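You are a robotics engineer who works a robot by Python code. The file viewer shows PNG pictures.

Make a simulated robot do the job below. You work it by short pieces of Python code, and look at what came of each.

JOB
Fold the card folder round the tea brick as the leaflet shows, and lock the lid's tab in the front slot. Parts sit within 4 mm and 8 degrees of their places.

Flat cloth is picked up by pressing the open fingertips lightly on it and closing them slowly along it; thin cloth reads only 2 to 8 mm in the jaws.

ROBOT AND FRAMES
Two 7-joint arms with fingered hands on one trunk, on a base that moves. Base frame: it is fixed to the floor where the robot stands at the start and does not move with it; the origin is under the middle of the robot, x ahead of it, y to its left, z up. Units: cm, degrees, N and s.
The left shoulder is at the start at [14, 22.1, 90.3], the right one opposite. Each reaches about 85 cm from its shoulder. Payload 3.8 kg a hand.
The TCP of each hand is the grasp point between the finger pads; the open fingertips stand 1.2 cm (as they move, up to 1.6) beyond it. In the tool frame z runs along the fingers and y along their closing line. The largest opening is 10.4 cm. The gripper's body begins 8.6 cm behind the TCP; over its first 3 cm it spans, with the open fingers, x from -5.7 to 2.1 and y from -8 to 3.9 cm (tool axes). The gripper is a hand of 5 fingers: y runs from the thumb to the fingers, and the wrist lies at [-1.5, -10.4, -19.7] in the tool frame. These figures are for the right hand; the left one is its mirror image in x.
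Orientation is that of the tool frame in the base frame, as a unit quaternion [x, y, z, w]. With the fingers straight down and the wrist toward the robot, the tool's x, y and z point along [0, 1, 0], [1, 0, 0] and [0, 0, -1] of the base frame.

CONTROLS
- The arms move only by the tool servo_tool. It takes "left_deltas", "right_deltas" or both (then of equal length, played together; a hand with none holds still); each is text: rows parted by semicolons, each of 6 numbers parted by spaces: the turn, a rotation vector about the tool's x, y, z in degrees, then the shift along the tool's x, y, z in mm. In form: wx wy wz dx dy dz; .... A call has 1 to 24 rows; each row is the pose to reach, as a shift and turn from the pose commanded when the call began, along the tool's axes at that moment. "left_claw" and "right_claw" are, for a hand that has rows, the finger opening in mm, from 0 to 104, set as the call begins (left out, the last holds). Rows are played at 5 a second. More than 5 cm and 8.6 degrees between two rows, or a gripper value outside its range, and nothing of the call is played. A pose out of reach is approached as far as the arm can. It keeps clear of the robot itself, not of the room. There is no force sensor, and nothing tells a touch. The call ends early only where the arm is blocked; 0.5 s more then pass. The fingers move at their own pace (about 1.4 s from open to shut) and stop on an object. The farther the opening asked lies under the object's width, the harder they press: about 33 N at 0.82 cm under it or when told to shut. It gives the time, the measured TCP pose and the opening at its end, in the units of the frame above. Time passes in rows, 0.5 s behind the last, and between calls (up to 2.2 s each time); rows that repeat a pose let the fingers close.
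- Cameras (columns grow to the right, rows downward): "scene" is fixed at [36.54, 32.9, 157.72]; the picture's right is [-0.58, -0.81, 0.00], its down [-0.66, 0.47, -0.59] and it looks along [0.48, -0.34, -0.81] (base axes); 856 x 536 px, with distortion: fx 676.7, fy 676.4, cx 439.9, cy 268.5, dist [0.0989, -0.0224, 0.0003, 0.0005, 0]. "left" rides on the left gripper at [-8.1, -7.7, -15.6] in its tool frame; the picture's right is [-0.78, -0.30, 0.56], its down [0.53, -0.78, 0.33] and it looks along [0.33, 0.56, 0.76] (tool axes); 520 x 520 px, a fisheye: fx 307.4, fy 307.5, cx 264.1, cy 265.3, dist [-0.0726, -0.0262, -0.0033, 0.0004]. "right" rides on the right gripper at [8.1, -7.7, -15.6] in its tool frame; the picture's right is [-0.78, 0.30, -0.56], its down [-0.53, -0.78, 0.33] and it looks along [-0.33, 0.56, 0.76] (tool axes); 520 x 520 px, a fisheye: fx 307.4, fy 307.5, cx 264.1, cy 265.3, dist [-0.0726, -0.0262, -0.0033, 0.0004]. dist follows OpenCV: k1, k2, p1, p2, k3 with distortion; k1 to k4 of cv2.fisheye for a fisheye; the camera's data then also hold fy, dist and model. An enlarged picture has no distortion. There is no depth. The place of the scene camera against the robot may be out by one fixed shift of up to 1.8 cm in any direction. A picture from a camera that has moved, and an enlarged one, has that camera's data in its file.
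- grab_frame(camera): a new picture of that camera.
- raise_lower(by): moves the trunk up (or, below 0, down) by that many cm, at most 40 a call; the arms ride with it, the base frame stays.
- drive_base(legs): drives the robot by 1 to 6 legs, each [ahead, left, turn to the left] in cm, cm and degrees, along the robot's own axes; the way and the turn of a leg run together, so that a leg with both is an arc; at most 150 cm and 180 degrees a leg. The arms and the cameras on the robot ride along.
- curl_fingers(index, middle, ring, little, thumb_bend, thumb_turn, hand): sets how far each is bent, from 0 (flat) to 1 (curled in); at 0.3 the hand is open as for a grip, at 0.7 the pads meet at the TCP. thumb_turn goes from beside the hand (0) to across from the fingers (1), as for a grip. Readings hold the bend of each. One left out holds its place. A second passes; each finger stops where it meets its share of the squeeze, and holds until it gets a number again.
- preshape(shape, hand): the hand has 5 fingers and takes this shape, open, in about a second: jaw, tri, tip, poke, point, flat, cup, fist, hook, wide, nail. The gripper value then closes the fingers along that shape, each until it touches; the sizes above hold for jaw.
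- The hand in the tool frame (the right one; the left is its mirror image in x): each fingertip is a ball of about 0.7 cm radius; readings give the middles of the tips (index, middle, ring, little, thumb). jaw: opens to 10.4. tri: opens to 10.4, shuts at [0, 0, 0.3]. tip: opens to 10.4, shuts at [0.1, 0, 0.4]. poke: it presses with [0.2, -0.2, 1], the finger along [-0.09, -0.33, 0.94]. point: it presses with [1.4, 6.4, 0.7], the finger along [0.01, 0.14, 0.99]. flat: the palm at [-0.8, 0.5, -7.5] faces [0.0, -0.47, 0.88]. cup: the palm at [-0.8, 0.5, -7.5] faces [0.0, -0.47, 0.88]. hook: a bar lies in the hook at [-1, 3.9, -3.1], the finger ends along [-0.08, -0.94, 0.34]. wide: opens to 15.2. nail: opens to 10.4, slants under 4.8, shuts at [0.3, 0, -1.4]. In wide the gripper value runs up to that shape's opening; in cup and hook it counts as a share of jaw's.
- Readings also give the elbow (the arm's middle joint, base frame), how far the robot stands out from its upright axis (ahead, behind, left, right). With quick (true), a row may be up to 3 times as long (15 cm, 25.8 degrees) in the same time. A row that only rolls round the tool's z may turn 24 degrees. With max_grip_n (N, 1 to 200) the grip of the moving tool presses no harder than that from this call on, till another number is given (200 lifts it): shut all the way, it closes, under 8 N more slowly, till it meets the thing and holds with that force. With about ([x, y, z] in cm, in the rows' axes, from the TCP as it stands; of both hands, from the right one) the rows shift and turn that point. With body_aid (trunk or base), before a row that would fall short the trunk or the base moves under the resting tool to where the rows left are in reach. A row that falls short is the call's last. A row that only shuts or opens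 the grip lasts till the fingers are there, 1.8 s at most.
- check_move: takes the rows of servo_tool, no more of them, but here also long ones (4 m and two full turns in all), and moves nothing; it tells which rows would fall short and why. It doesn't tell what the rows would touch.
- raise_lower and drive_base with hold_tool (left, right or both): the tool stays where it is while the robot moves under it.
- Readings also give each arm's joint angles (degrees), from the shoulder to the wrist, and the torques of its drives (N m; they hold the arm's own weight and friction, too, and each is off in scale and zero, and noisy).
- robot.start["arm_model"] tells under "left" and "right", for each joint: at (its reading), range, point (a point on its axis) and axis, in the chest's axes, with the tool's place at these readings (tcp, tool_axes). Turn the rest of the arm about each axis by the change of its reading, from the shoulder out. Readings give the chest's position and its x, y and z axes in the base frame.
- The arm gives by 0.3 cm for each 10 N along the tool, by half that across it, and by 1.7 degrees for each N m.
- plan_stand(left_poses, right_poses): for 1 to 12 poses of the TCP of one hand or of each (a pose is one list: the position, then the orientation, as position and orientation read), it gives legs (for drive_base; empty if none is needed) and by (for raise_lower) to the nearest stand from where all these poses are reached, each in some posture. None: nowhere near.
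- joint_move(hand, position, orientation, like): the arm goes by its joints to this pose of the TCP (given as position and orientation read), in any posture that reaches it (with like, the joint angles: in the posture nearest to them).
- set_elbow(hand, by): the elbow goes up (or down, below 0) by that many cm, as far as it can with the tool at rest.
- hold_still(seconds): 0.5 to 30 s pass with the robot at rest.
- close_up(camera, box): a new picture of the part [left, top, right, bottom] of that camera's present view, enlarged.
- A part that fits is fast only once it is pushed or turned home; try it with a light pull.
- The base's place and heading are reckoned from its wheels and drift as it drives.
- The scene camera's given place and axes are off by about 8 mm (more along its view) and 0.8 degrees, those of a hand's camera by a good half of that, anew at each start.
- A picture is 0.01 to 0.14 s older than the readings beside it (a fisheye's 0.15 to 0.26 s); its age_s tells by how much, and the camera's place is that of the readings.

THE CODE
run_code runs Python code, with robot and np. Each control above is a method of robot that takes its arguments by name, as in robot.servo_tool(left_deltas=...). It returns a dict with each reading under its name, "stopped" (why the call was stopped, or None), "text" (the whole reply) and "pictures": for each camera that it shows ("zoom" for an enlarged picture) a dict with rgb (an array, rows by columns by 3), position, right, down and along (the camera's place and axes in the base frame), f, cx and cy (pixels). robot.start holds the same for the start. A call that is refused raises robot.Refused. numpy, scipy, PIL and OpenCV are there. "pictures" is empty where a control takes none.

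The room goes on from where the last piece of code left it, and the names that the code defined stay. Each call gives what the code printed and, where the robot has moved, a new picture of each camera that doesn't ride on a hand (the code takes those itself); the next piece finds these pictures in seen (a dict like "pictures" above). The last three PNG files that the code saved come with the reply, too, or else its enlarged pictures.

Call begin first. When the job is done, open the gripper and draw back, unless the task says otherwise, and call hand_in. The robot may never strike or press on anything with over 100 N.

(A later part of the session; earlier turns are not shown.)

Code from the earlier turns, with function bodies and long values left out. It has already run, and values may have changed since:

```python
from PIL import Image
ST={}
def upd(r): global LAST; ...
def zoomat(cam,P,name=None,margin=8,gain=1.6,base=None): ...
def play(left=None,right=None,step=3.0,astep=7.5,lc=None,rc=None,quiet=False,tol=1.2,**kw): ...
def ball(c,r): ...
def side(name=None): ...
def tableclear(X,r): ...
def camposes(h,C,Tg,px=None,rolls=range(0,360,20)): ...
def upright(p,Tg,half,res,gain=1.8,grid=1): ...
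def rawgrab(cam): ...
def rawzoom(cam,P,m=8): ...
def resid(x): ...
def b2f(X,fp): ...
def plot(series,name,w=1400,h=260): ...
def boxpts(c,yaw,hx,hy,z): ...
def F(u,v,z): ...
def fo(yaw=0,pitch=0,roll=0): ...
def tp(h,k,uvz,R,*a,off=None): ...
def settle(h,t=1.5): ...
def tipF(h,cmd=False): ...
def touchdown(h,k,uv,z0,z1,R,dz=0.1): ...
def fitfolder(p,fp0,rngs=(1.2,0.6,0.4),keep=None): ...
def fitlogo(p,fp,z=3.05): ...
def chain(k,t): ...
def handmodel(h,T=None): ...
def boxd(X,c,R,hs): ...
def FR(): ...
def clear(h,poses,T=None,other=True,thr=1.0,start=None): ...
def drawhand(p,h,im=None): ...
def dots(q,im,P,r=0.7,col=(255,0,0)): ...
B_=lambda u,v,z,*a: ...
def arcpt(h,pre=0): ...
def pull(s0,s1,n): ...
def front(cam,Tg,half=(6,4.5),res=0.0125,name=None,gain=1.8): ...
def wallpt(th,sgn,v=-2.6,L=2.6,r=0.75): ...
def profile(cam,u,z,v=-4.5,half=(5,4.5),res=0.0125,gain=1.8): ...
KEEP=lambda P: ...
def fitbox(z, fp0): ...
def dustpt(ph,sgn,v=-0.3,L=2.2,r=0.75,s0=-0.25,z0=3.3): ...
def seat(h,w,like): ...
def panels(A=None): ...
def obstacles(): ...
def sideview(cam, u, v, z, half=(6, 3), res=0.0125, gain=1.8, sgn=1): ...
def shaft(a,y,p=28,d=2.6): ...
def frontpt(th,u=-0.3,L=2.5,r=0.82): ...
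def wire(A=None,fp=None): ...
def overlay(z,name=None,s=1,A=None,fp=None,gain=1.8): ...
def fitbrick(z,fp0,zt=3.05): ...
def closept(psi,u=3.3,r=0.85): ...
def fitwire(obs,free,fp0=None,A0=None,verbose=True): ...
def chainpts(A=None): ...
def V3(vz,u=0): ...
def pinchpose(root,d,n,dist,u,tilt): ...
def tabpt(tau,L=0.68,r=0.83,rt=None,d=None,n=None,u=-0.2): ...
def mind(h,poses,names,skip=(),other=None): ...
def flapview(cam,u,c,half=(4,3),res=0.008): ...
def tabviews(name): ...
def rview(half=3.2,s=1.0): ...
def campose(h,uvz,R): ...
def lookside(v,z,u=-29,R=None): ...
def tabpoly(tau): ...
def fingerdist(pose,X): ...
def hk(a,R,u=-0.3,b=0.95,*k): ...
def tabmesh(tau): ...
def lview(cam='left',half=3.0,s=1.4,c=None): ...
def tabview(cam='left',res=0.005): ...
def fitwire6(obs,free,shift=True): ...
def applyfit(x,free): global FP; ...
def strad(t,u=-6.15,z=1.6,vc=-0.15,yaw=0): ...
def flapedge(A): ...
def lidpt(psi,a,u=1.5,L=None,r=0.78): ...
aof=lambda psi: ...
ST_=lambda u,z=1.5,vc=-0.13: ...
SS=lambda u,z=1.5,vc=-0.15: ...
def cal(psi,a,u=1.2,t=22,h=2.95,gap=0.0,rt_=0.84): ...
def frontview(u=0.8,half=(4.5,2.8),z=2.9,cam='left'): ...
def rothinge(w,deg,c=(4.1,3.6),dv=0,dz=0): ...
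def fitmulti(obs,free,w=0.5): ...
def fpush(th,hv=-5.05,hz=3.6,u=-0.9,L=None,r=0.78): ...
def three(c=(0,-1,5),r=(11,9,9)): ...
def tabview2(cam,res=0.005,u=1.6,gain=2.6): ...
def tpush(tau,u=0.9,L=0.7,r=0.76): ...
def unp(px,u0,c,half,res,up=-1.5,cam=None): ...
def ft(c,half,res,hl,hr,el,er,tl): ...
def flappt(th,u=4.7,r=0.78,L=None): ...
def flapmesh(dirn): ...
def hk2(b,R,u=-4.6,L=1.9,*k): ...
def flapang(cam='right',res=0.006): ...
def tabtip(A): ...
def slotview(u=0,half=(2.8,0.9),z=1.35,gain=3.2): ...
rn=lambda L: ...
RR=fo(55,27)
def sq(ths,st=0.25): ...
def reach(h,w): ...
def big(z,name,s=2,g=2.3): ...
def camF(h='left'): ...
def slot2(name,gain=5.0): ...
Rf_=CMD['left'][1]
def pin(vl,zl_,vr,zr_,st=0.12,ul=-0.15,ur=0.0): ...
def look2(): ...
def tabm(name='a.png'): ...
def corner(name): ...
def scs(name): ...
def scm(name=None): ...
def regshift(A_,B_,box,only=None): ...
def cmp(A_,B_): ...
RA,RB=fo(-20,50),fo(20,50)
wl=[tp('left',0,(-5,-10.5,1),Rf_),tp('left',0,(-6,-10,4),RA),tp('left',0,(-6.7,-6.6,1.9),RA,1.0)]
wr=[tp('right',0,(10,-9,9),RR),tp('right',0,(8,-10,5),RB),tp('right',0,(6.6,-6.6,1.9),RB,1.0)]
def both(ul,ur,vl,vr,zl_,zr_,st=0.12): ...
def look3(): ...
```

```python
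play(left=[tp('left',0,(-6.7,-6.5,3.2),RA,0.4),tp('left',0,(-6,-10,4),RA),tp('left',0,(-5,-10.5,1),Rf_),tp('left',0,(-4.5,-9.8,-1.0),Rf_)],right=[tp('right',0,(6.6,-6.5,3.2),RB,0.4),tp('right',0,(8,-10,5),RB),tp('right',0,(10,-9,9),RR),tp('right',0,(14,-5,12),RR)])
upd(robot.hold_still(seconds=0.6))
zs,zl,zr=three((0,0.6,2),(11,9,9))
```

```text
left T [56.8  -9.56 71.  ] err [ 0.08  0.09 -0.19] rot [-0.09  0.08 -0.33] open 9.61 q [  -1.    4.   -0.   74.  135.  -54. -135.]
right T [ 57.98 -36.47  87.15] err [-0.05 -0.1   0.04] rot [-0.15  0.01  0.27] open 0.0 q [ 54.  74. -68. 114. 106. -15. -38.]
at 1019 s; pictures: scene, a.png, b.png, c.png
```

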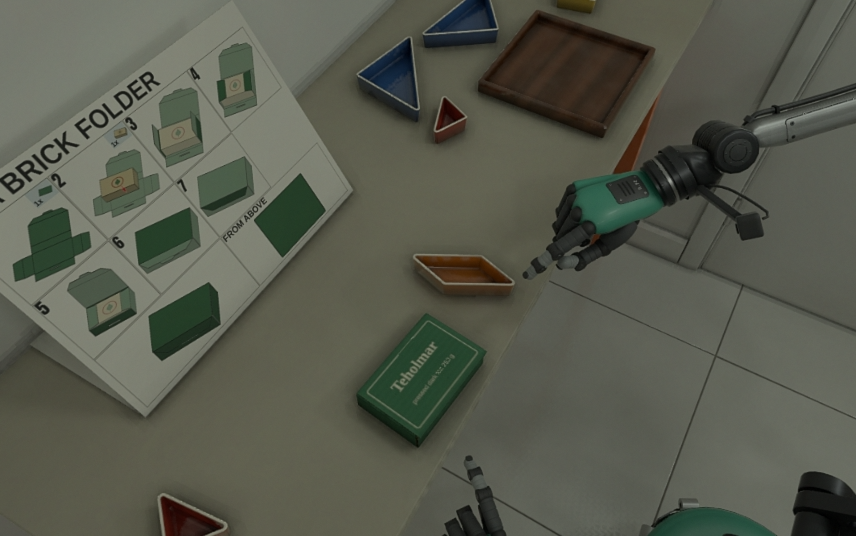

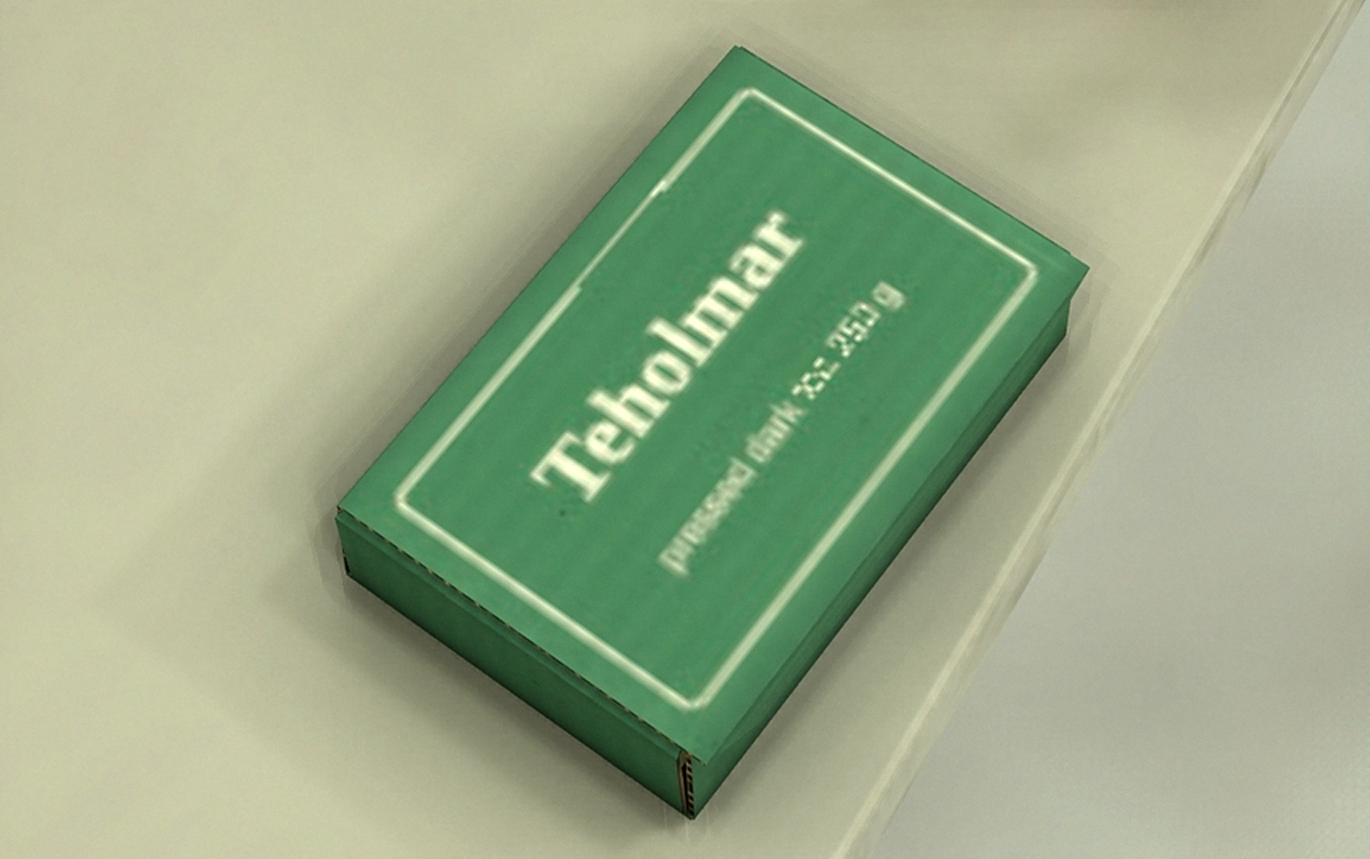

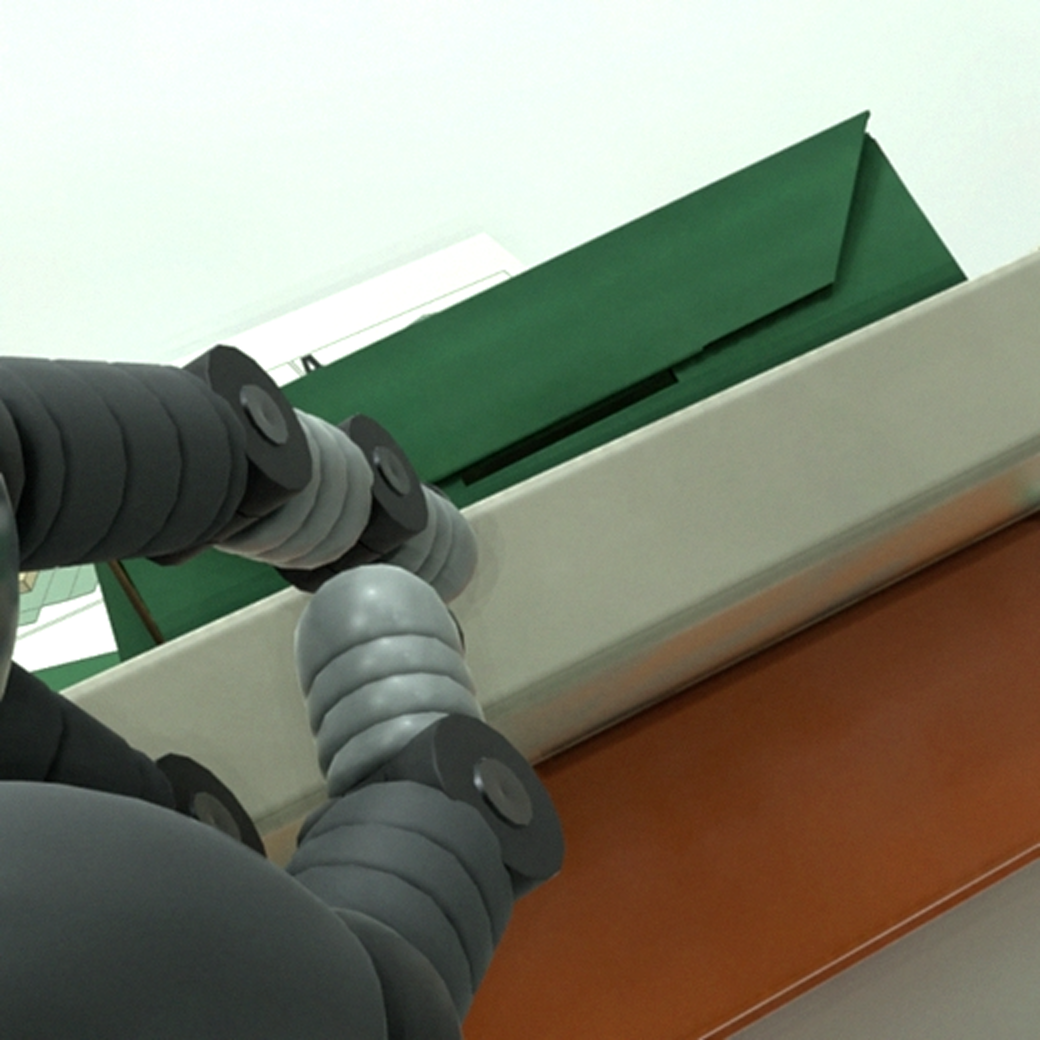

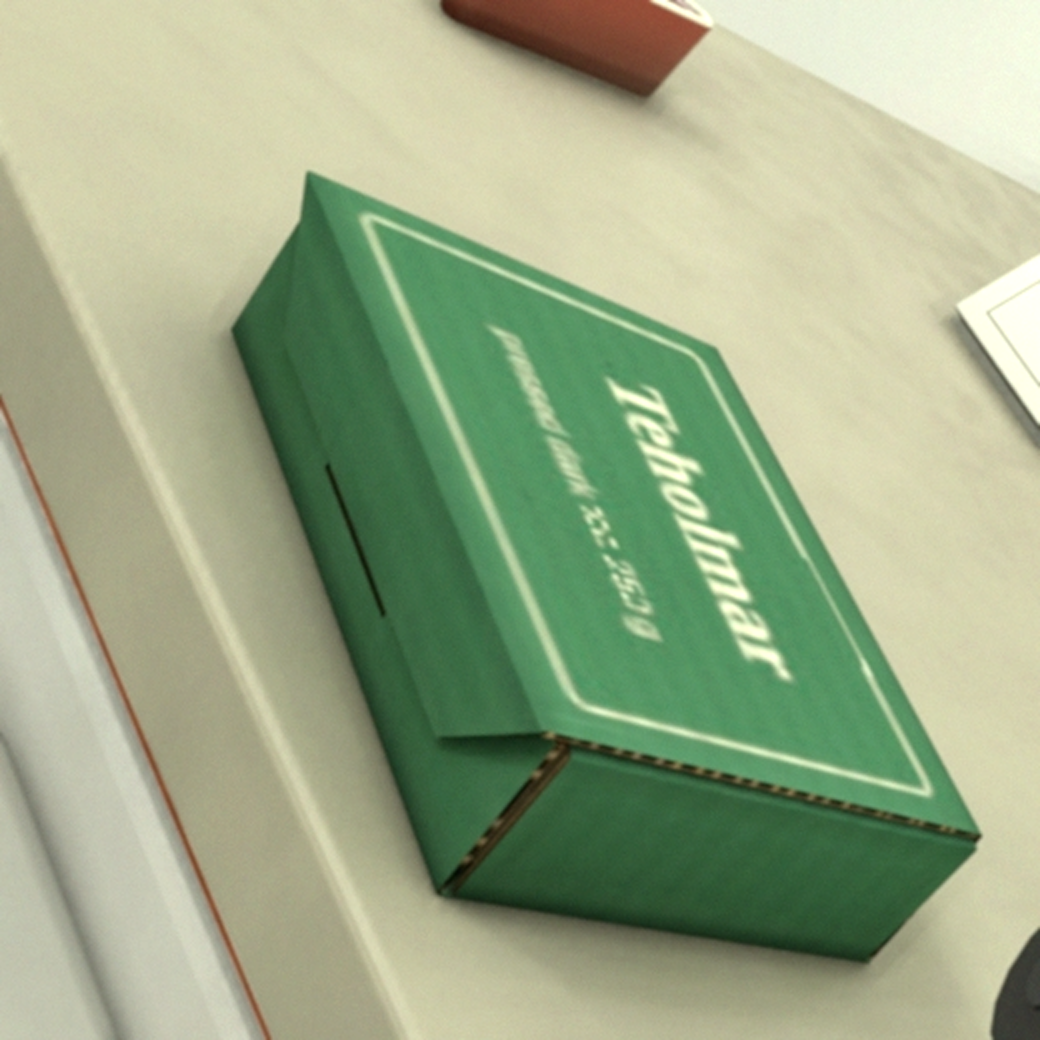

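```python
Ls=[(('lid',0),(338,507)),(('lid',1),(706,763)),(('lid',2),(1089,266)),(('front',0),(693,820)),(('wL',3),(349,577)),(('wL',1),(678,755)),(('wL',2),(336,517)),(('wR',1),(1070,253))]
Ll=[(('lid',2),(869,111)),(('flap',2),(835,282))]
Lr=[(('lid',1),(310,172)),(('lid',2),(541,734)),(('flap',2),(437,738)),(('front',0),(232,329)),(('front',3),(440,892)),(('lid',0),(719,348)),(('lid',3),(981,836)),(('wR',3),(868,961)),(('wR',2),(975,850))]
fp,A=fitmulti([(zs,1.6,Ls),(zl,2,Ll),(zr,2,Lr)],['wallL','wallR','back','lid','flap']); FP=fp.copy()
tabm('a.png'); scm('b.png')
for yw,pt in ((20,50),(20,42),(20,35),(10,42),(0,45),(10,55)):
    R_=fo(-yw,pt); wl=[tp('left',0,(0,-8,2.5),R_),tp('left',0,(0,-6.3,0.85),R_),tp('left',0,(0,-5.4,0.85),R_)]
    print(yw,pt,reach('left',[tp('left',0,(-3,-11,3),R_)]+wl),end=' '); clear('left',wl[1:],start=wl[0][:2],thr=1.0)
```

```text
dF [0.01 0.69] dyaw -0.6 {'wallL': 88.1, 'wallR': 87.3, 'back': 93.1, 'lid': 86.9, 'flap': 94.3} cams [ 0.1  -0.01 -0.01 -0.    0.01  0.02 -0.1   0.   -0.13] res [0.03 0.06 0.02 0.04 0.11 0.04 0.05 0.02 0.01 0.   0.02 0.06 0.01 0.03 0.04 0.08 0.03 0.11 0.03]
tanb 0.340 tip height 0.424 flap bottom 0.253 alpha 16.1
20 50 True left clearance {('table', 'i3'): 0.42, ('table', 'i3T'): 0.11, ('front', 'i3T'): -0.18, ('flap', 'i3'): -0.01, ('flap', 'i3T'): 0.01, ('tab', 'i3'): 0.06, ('tab', 'i3T'): 0.01, ('table', 'm1'): 0.87, ('table', 'r1'): 0.71, ('brick', 'i3T'): 0.87, ('front', 'i2'): 0.9, ('front', 'i3'): 0.1, ('flap', 'i2'): 0.65, ('tab', 'i2'): 0.85}
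20 42 True left clearance {('table', 'i3'): 0.44, ('table', 'i3T'): 0.09, ('front', 'i3'): 0.07, ('front', 'i3T'): -0.17, ('flap', 'i3'): -0.05, ('flap', 'i3T'): 0.03, ('tab', 'i3'): 0.02, ('tab', 'i3T'): 0.03, ('brick', 'i3T'): 0.87, ('front', 'i2'): 0.74, ('flap', 'i2'): 0.48, ('tab', 'i2'): 0.76}
20 35 True left clearance {('table', 'i3T'): 0.08, ('table', 'i3'): 0.46, ('front', 'i3'): 0.04, ('front', 'i3T'): -0.16, ('flap', 'i3'): -0.08, ('flap', 'i3T'): 0.05, ('tab', 'i3'): -0.02, ('tab', 'i3T'): 0.04, ('brick', 'i3T'): 0.88, ('front', 'i2'): 0.58, ('lid', 'i2'): 0.89, ('flap', 'i2'): 0.31, ('tab', 'i2'): 0.67}
10 42 True left clearance {('table', 'i3'): 0.44, ('table', 'i3T'): 0.09, ('front', 'i3'): 0.08, ('front', 'i3T'): -0.18, ('flap', 'i3'): -0.04, ('flap', 'i3T'): 0.03, ('tab', 'i3'): 0.02, ('tab', 'i3T'): 0.02, ('brick', 'i3T'): 0.87, ('front', 'i2'): 0.79, ('flap', 'i2'): 0.53, ('tab', 'i2'): 0.81}
0 45 False left clearance {('table', 'i3'): 0.44, ('table', 'i3T'): 0.1, ('front', 'i3'): 0.09, ('front', 'i3T'): -0.19, ('flap', 'i3'): -0.02, ('flap', 'i3T'): 0.02, ('tab', 'i3'): 0.04, ('tab', 'i3T'): 0.01, ('brick', 'i3T'): 0.86, ('front', 'i2'): 0.88, ('flap', 'i2'): 0.62, ('tab', 'i2'): 0.87}
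10 55 True left clearance {('table', 'i3'): 0.4, ('table', 'i3T'): 0.12, ('front', 'i3T'): -0.2, ('flap', 'i3'): 0.03, ('flap', 'i3T'): -0.0, ('tab', 'i3'): 0.09, ('tab', 'i3T'): -0.01, ('brick', 'i3T'): 0.85, ('front', 'i3'): 0.13, ('flap', 'i2'): 0.81, ('tab', 'i2'): 0.97}
at 1019 s; pictures: scene, a.png, b.png
```

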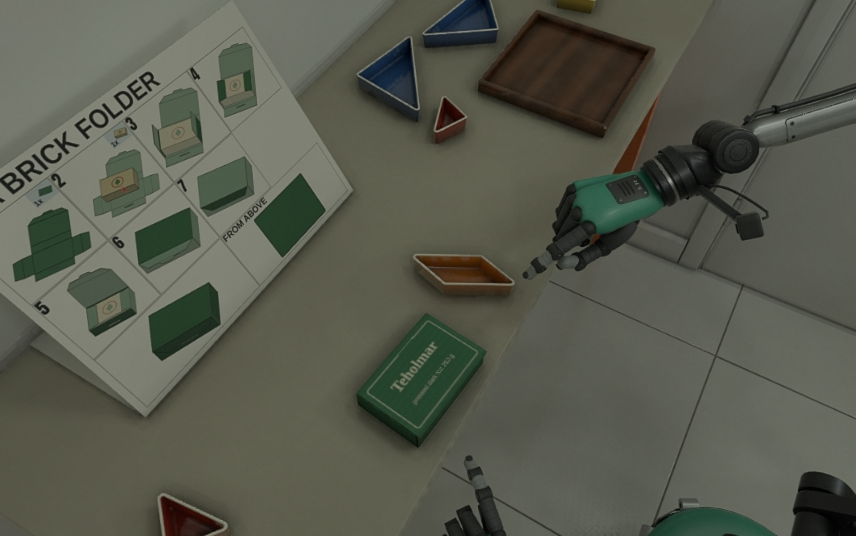

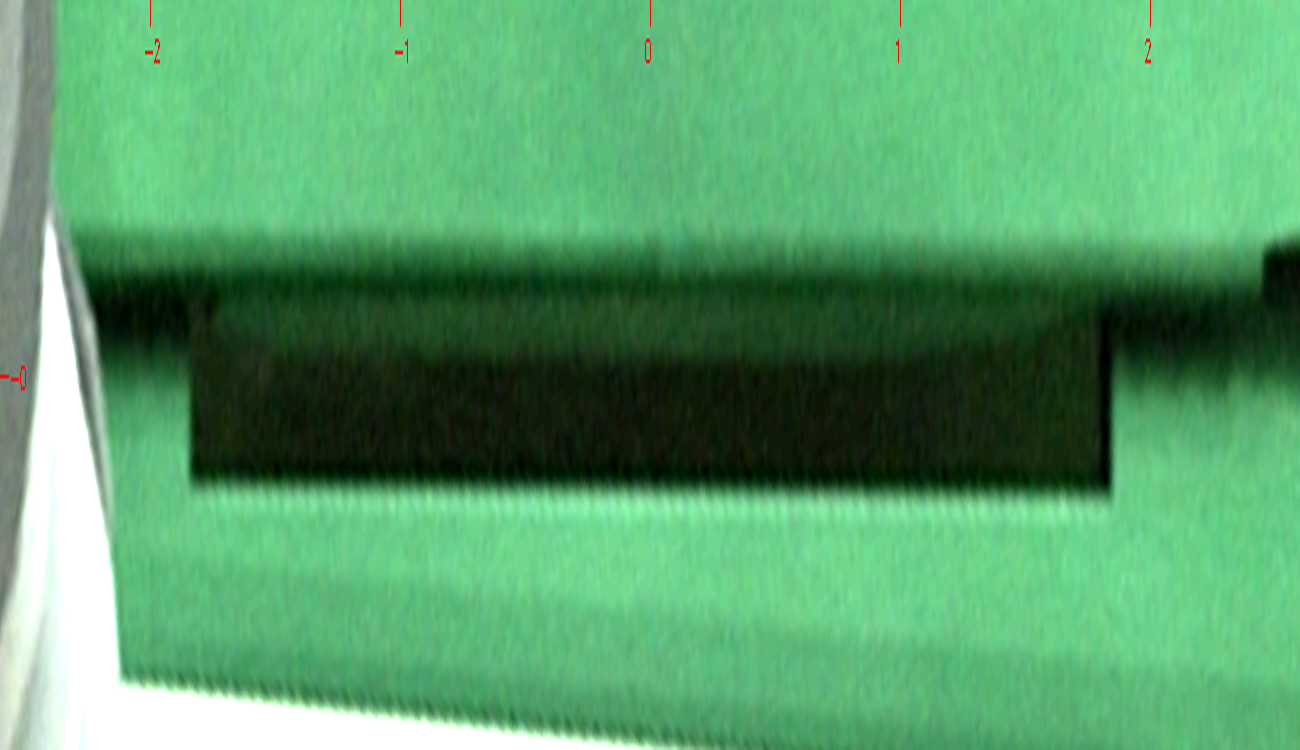

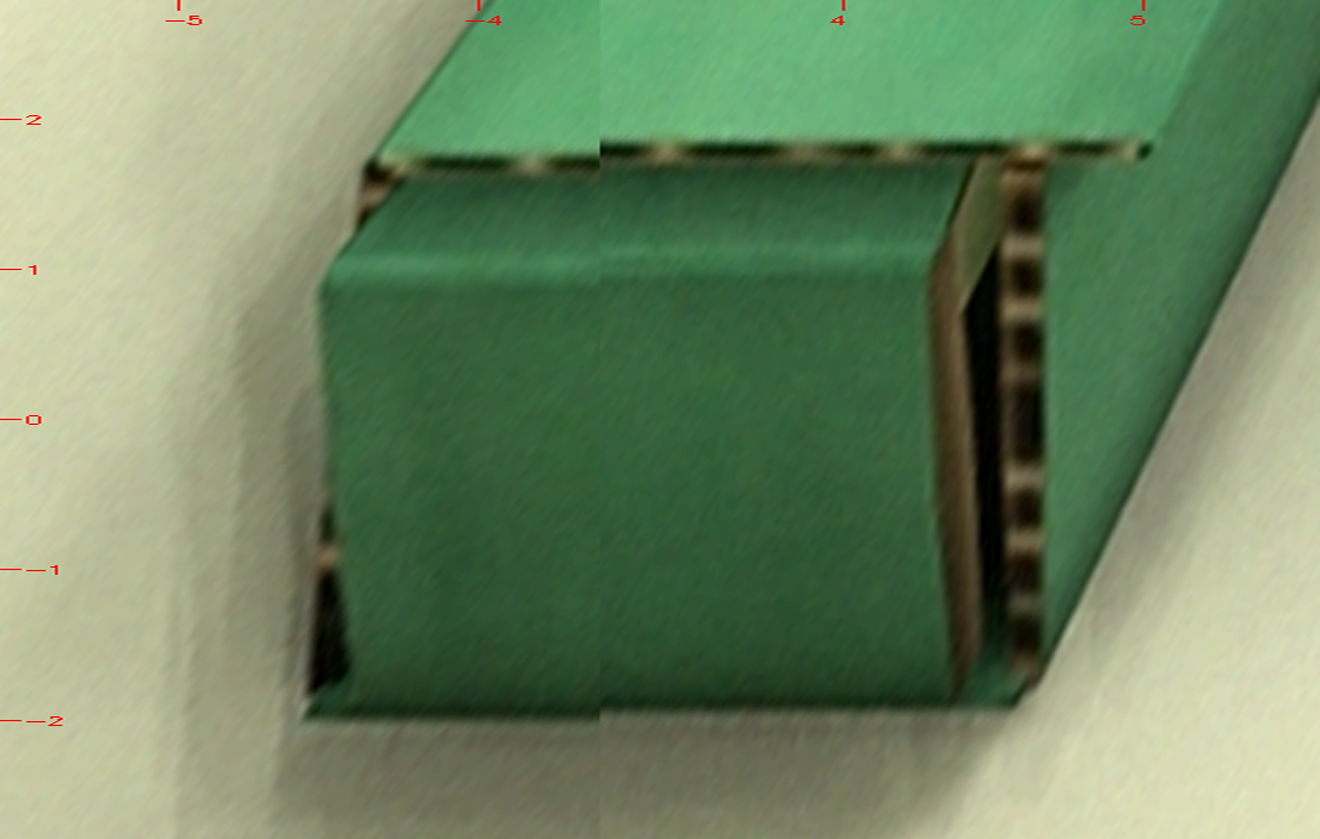

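```python
Rq=fo(70,4); Rh=fo(-12,54)
wr=[tp('right',0,(6,1,11),Rq),tp('right',0,(0.3,3.9,6),Rq),tp('right',0,(0.3,3.9,4.6),Rq,0.5)]
wl=[tp('left',0,(-3,-11.5,2.5),Rf_),tp('left',0,(0,-9,2.5),Rh),tp('left',0,(-0.1,-6.4,0.95),Rh,0.8)]
clear('right',wr,thr=1.0); clear('left',wl,thr=1.0,other=wr[-1][:2])
play(left=wl,right=wr); print(tipF('left')[0],tipF('right')[0])
def look4():
    im=profile('left',2.2,1.8,v=-4.8,half=(3.4,2.2),res=0.005,gain=2.8); Image.fromarray(im).save('a.png')
    g=im[:,:,1].astype(float); c=camF(); tb=(1.3-c[2])/(-4.8-c[1])
    def edge(u0,u1,z0,z1,s):
        p=g[:,int((u0+1.2)/0.005):int((u1+1.2)/0.005)].mean(1); d=s*np.gradient(p); a,b=int((4.0-z1)/0.005),int((4.0-z0)/0.005); k=a+np.argmax(d[a:b]); w=np.clip(d[k-3:k+4],0,None); return 4.0-0.005*(w*np.arange(k-3,k+4)).sum()/w.sum()
    zs_=edge(1.15,1.55,0.7,1.9,1); zf=edge(2.7,3.1,zs_+0.1,zs_+0.6,-1); print('slot low %.3f flap bottom %.3f tanb %.3f'%(zs_,zf-zs_-0.14*tb,tb))
    z=zoomat('scene',ball(F(0,-1,2),10)); big(z,'b.png',1.6,2.1); scm('c.png')
look4()
```

```text
right clearance {('back', 'i3T'): 0.46, ('lid', 'i3T'): 0.35, ('brick', 'i3T'): 1.0, ('back', 'i3'): 0.88, ('lid', 'i3'): 0.79}
left clearance {('table', 'i3'): 0.51, ('table', 'i3T'): 0.22, ('front', 'i3T'): 0.81, ('flap', 'i3'): 0.96, ('flap', 'i3T'): 0.72, ('tab', 'i3T'): 0.79}
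left T [ 58.61 -14.49  73.65] err [ 0.15  0.05 -0.13] rot [-0.1  -0.23  0.07] open 9.61 q [ -10.   -4.  -10.   95.  141.  -15. -149.]
right T [ 70.04 -24.83  82.14] err [-0.02  0.   -0.02] rot [ 0.05  0.07 -0.06] open 0.0 q [ 74.  28. -74.  66.  92. -50. -37.]
[-0.13 -6.16  0.79] [0.33 3.92 4.71]
slot low 1.086 flap bottom 0.290 tanb 0.116
at 1021 s; pictures: scene, a.png, b.png, c.png
```

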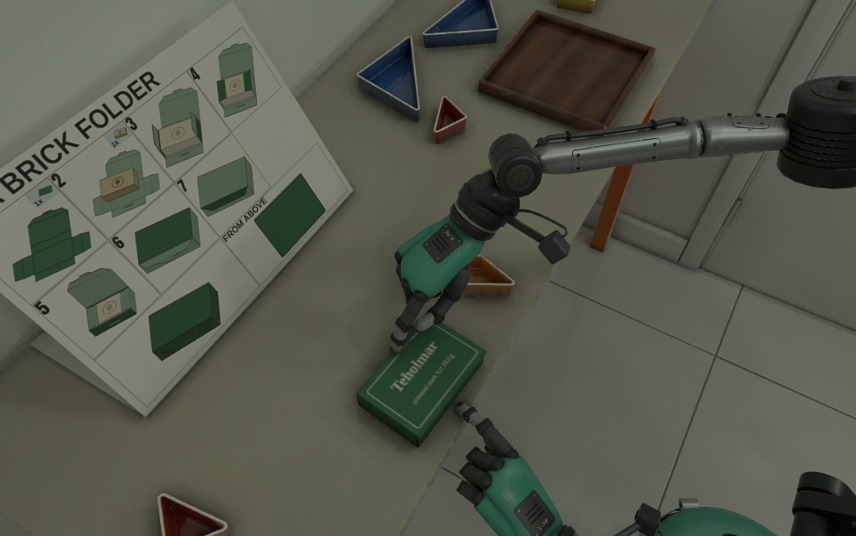

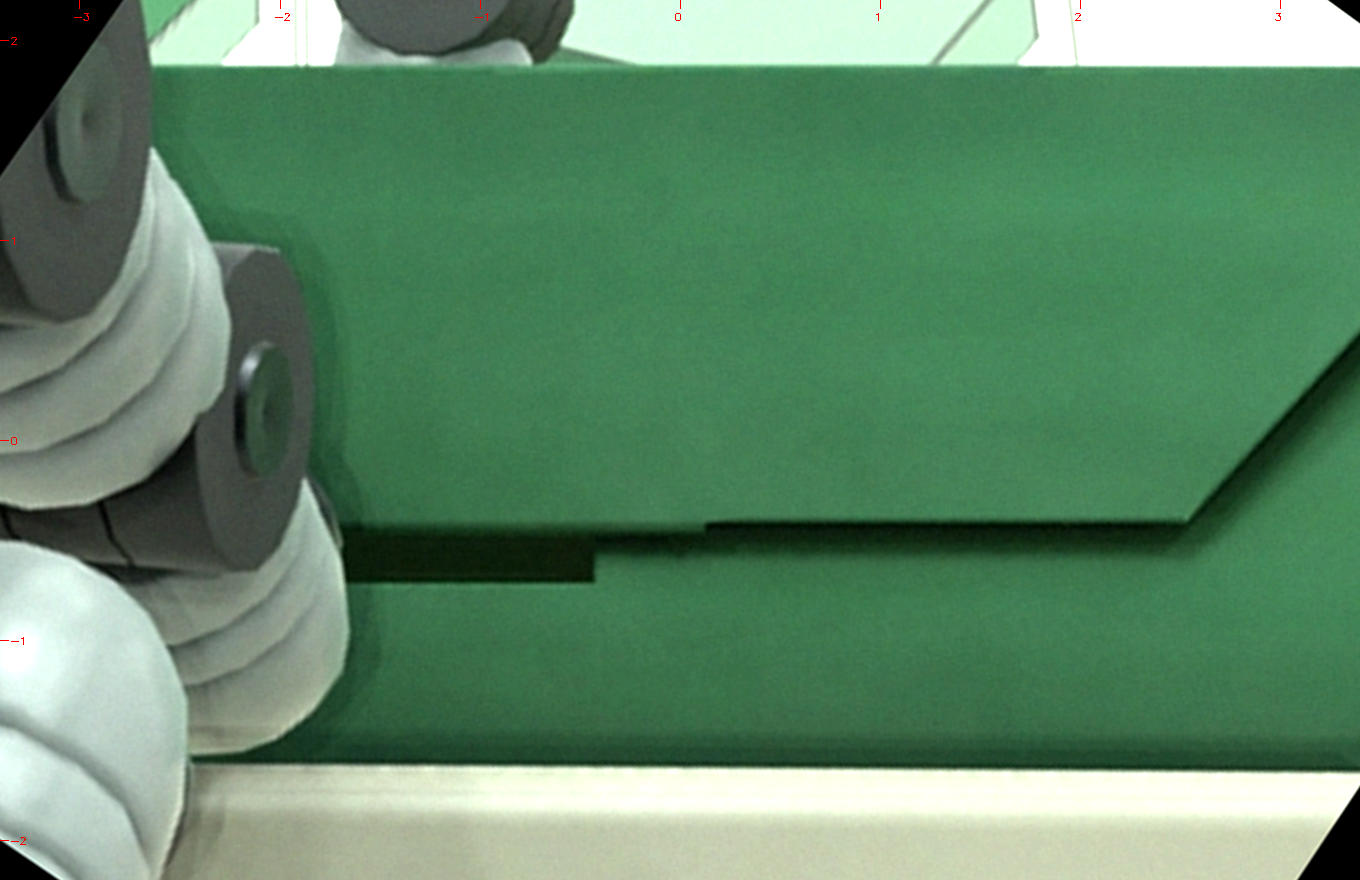

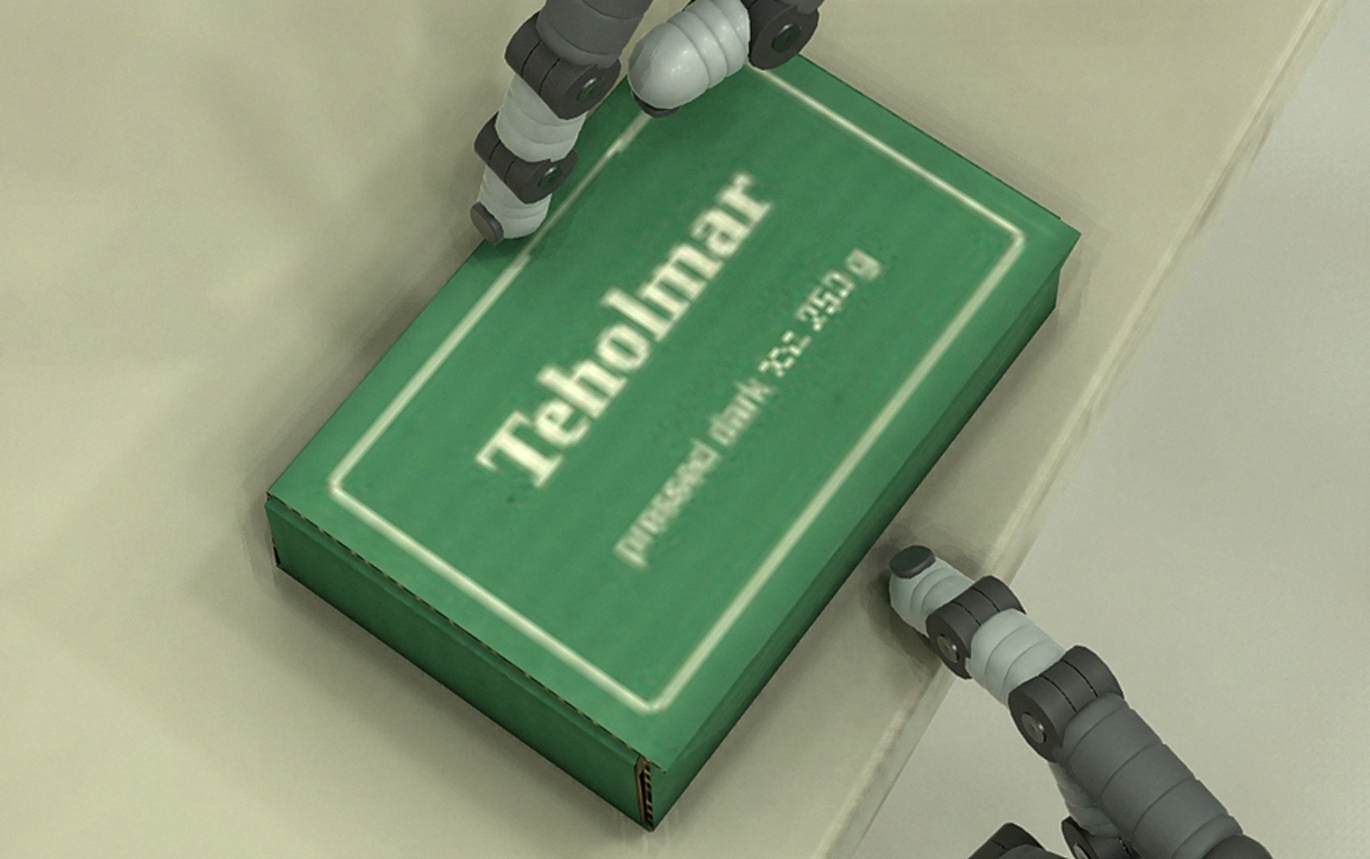

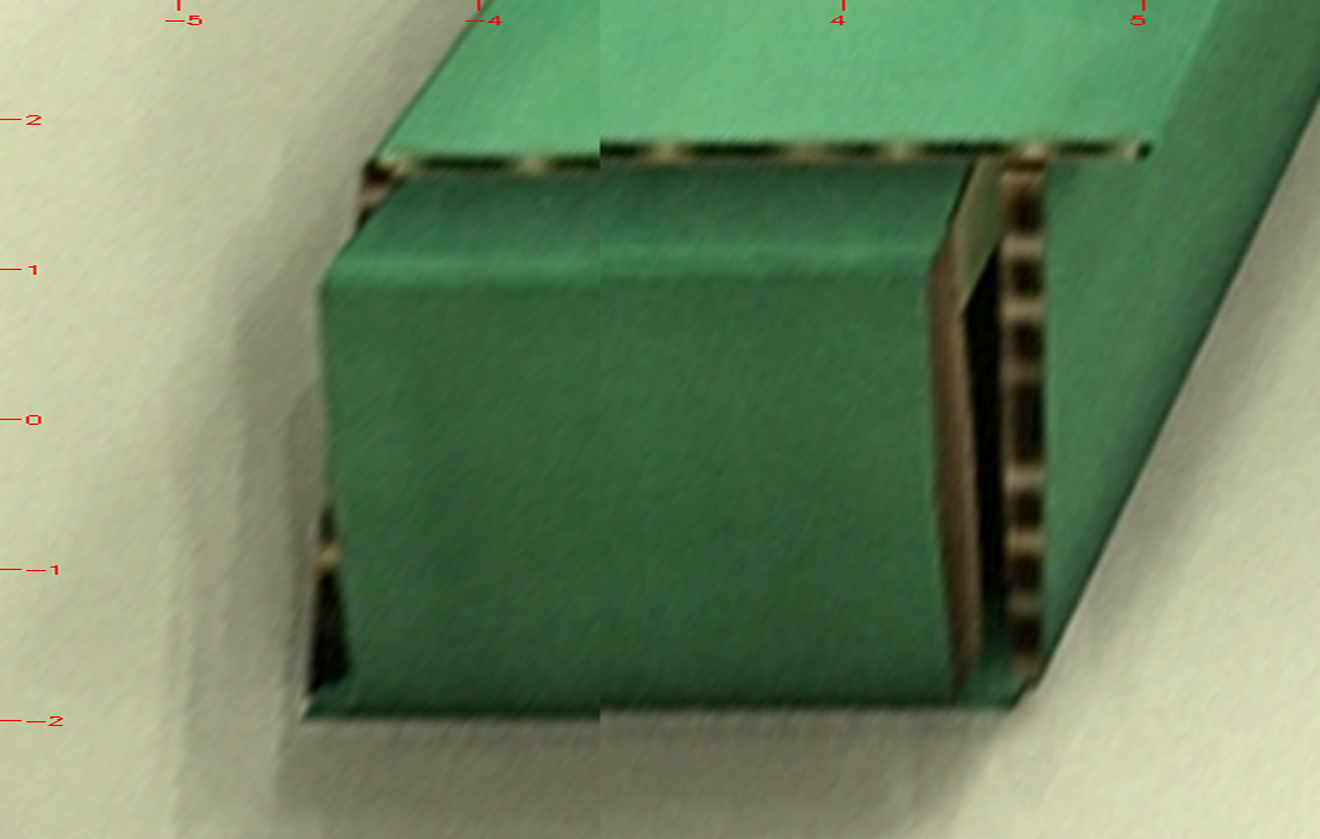

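```python
play(right=[tp('right',0,(0.3,3.8,4.15),Rq,0.2),tp('right',0,(0.45,3.7,3.7),Rq,0.12),tp('right',0,(0.6,3.25,3.35),Rq,0.12)]); print(tipF('right')[0])
play(left=[tp('left',0,(-0.1,-5.7,0.92),Rh,0.15)]); print(tipF('left')[0])
look4()
```

```text
right T [ 69.51 -24.89  81.43] err [0.14 0.16 0.52] rot [ 0.88 -0.31 -0.52] open 0.0 q [ 72.  29. -73.  68.  92. -48. -37.]
[0.34 3.63 4.2 ]
left T [ 58.98 -14.61  73.74] err [-0.18  0.01 -0.01] rot [ 0.03 -0.4  -0.11] open 0.0 q [  -8.   -2.  -12.   93.  150.  -15. -155.]
[-0.03 -5.81  0.88]
slot low 1.046 flap bottom 0.260 tanb 0.116
at 1026 s; pictures: scene, a.png, b.png, c.png
```

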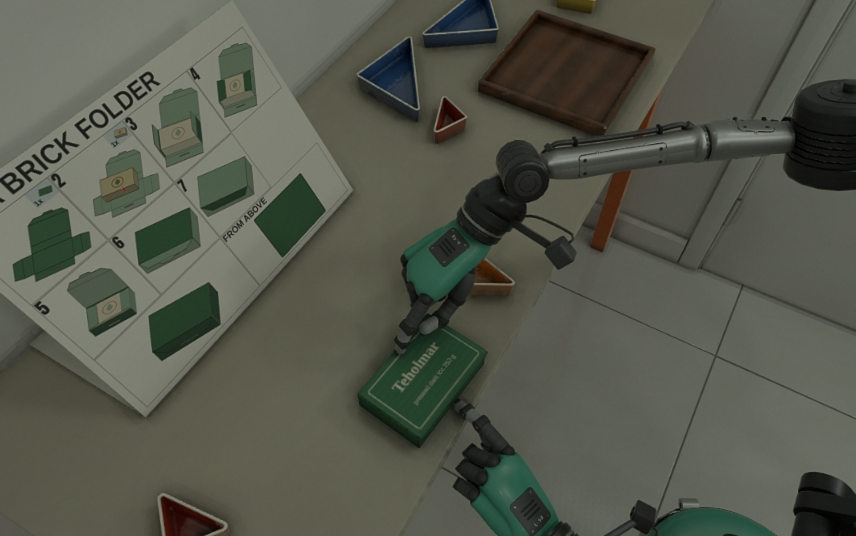

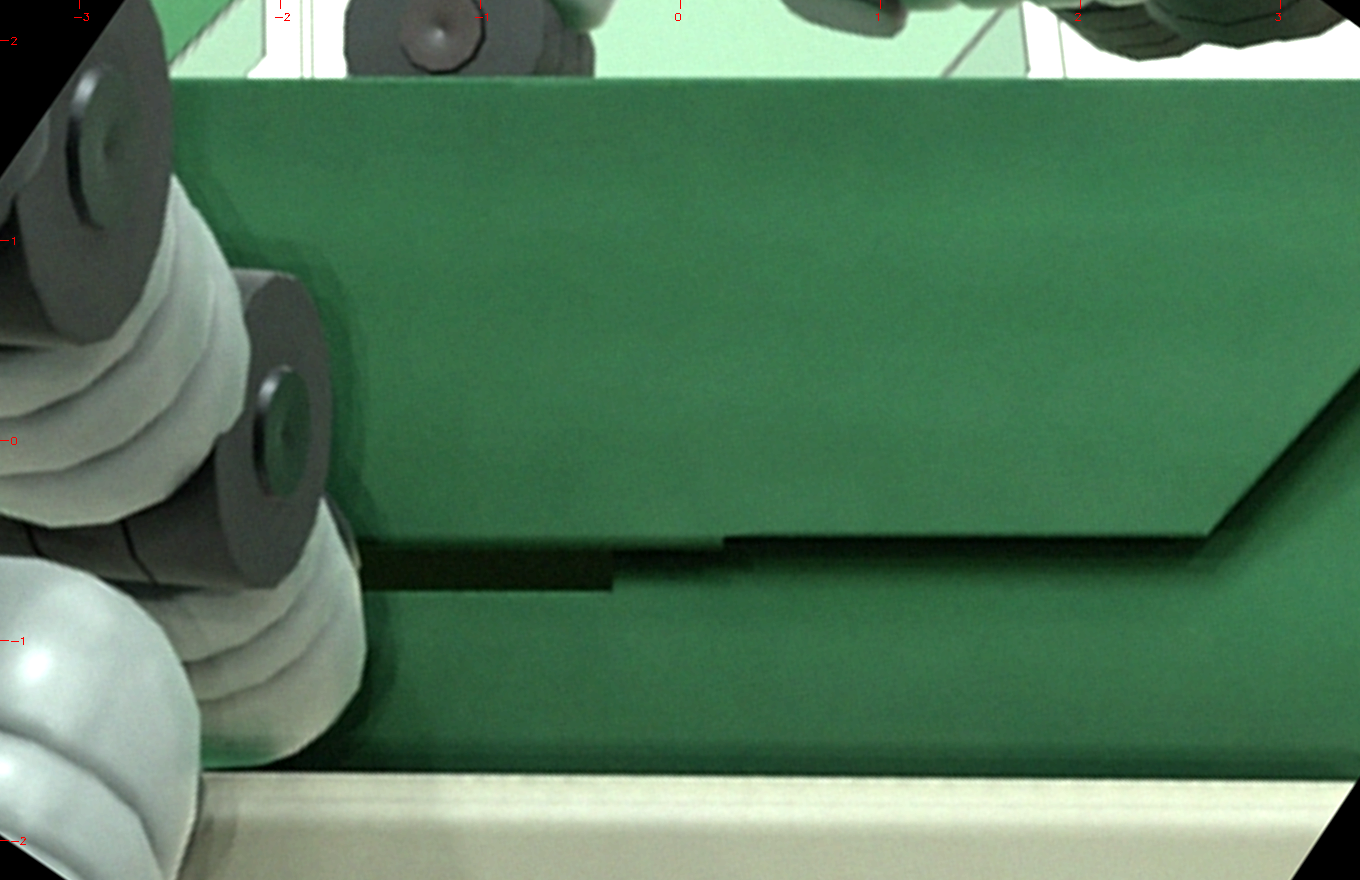

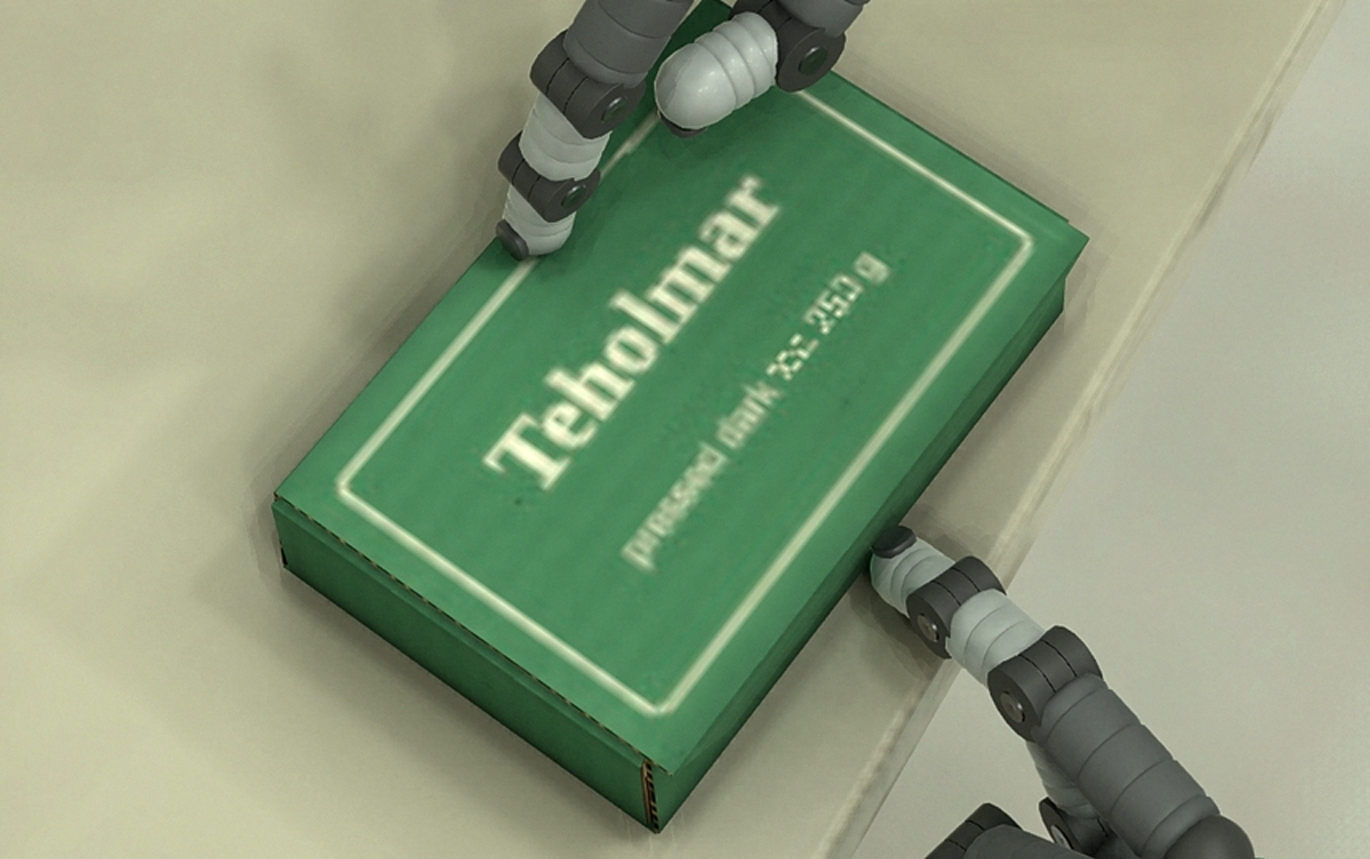

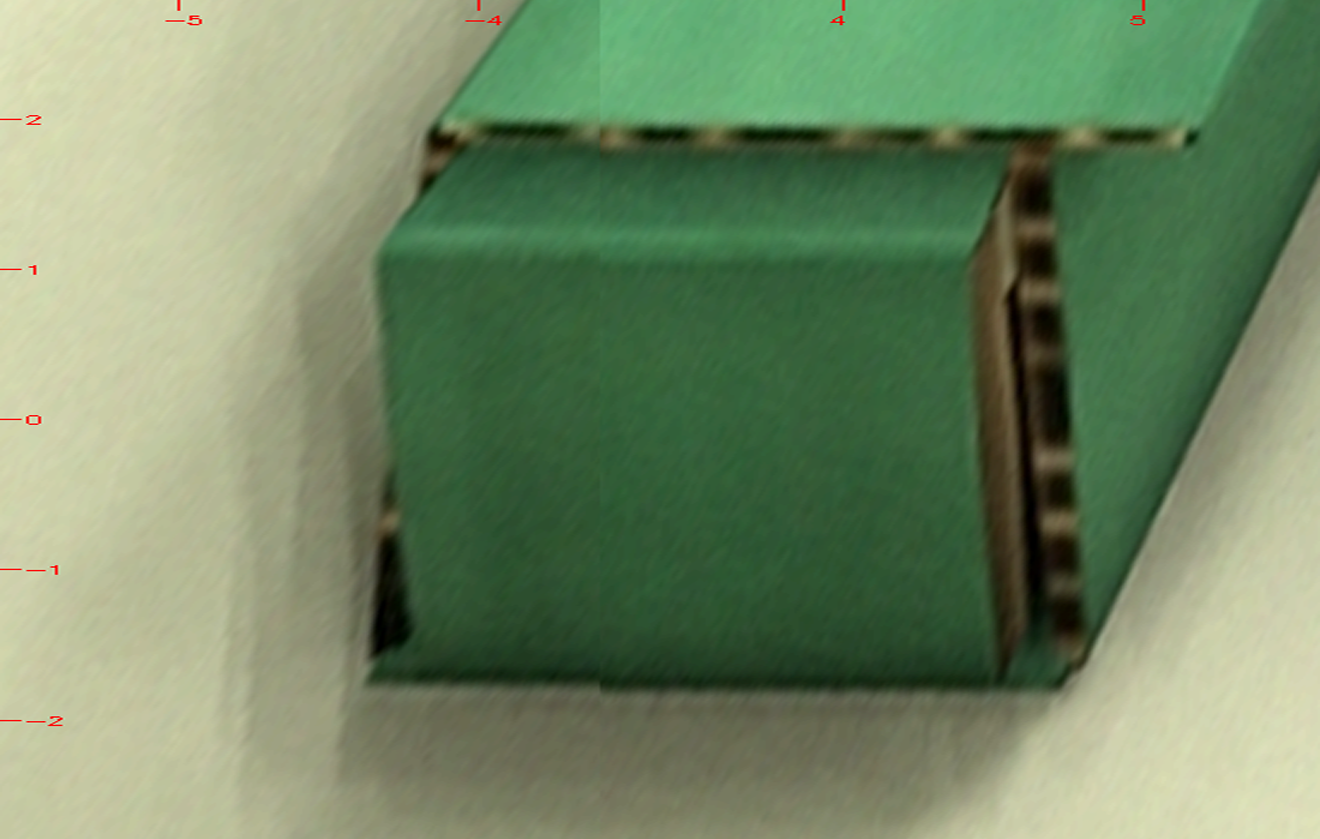

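```python
for vv,zz in ((-5.66,1.25),(-5.56,1.55)):
    play(left=[tp('left',0,(-0.1,vv,zz),Rh,0.1)]); print(tipF('left')[0],ST['left_fingertips'][0]); look4()
```

```text
left T [ 59.17 -14.64  73.89] err [-0.03 -0.02 -0.19] rot [ 0.13 -0.36 -0.07] open 9.61 q [  -8.   -2.  -12.   94.  150.  -14. -155.]
[-0.02 -5.71  0.89] [-1.43, 6.07, 0.04]
slot low 1.281 flap bottom 0.261 tanb 0.110
left T [ 59.14 -14.75  74.17] err [-0.16 -0.12 -0.21] rot [ 0.06 -0.22 -0.03] open 9.61 q [  -8.   -1.  -13.   94.  149.  -13. -155.]
[ 0.09 -5.71  1.15] [-1.43, 6.06, 0.06]
slot low 1.354 flap bottom 0.298 tanb 0.096
at 1028 s; pictures: scene, a.png, b.png, c.png
```

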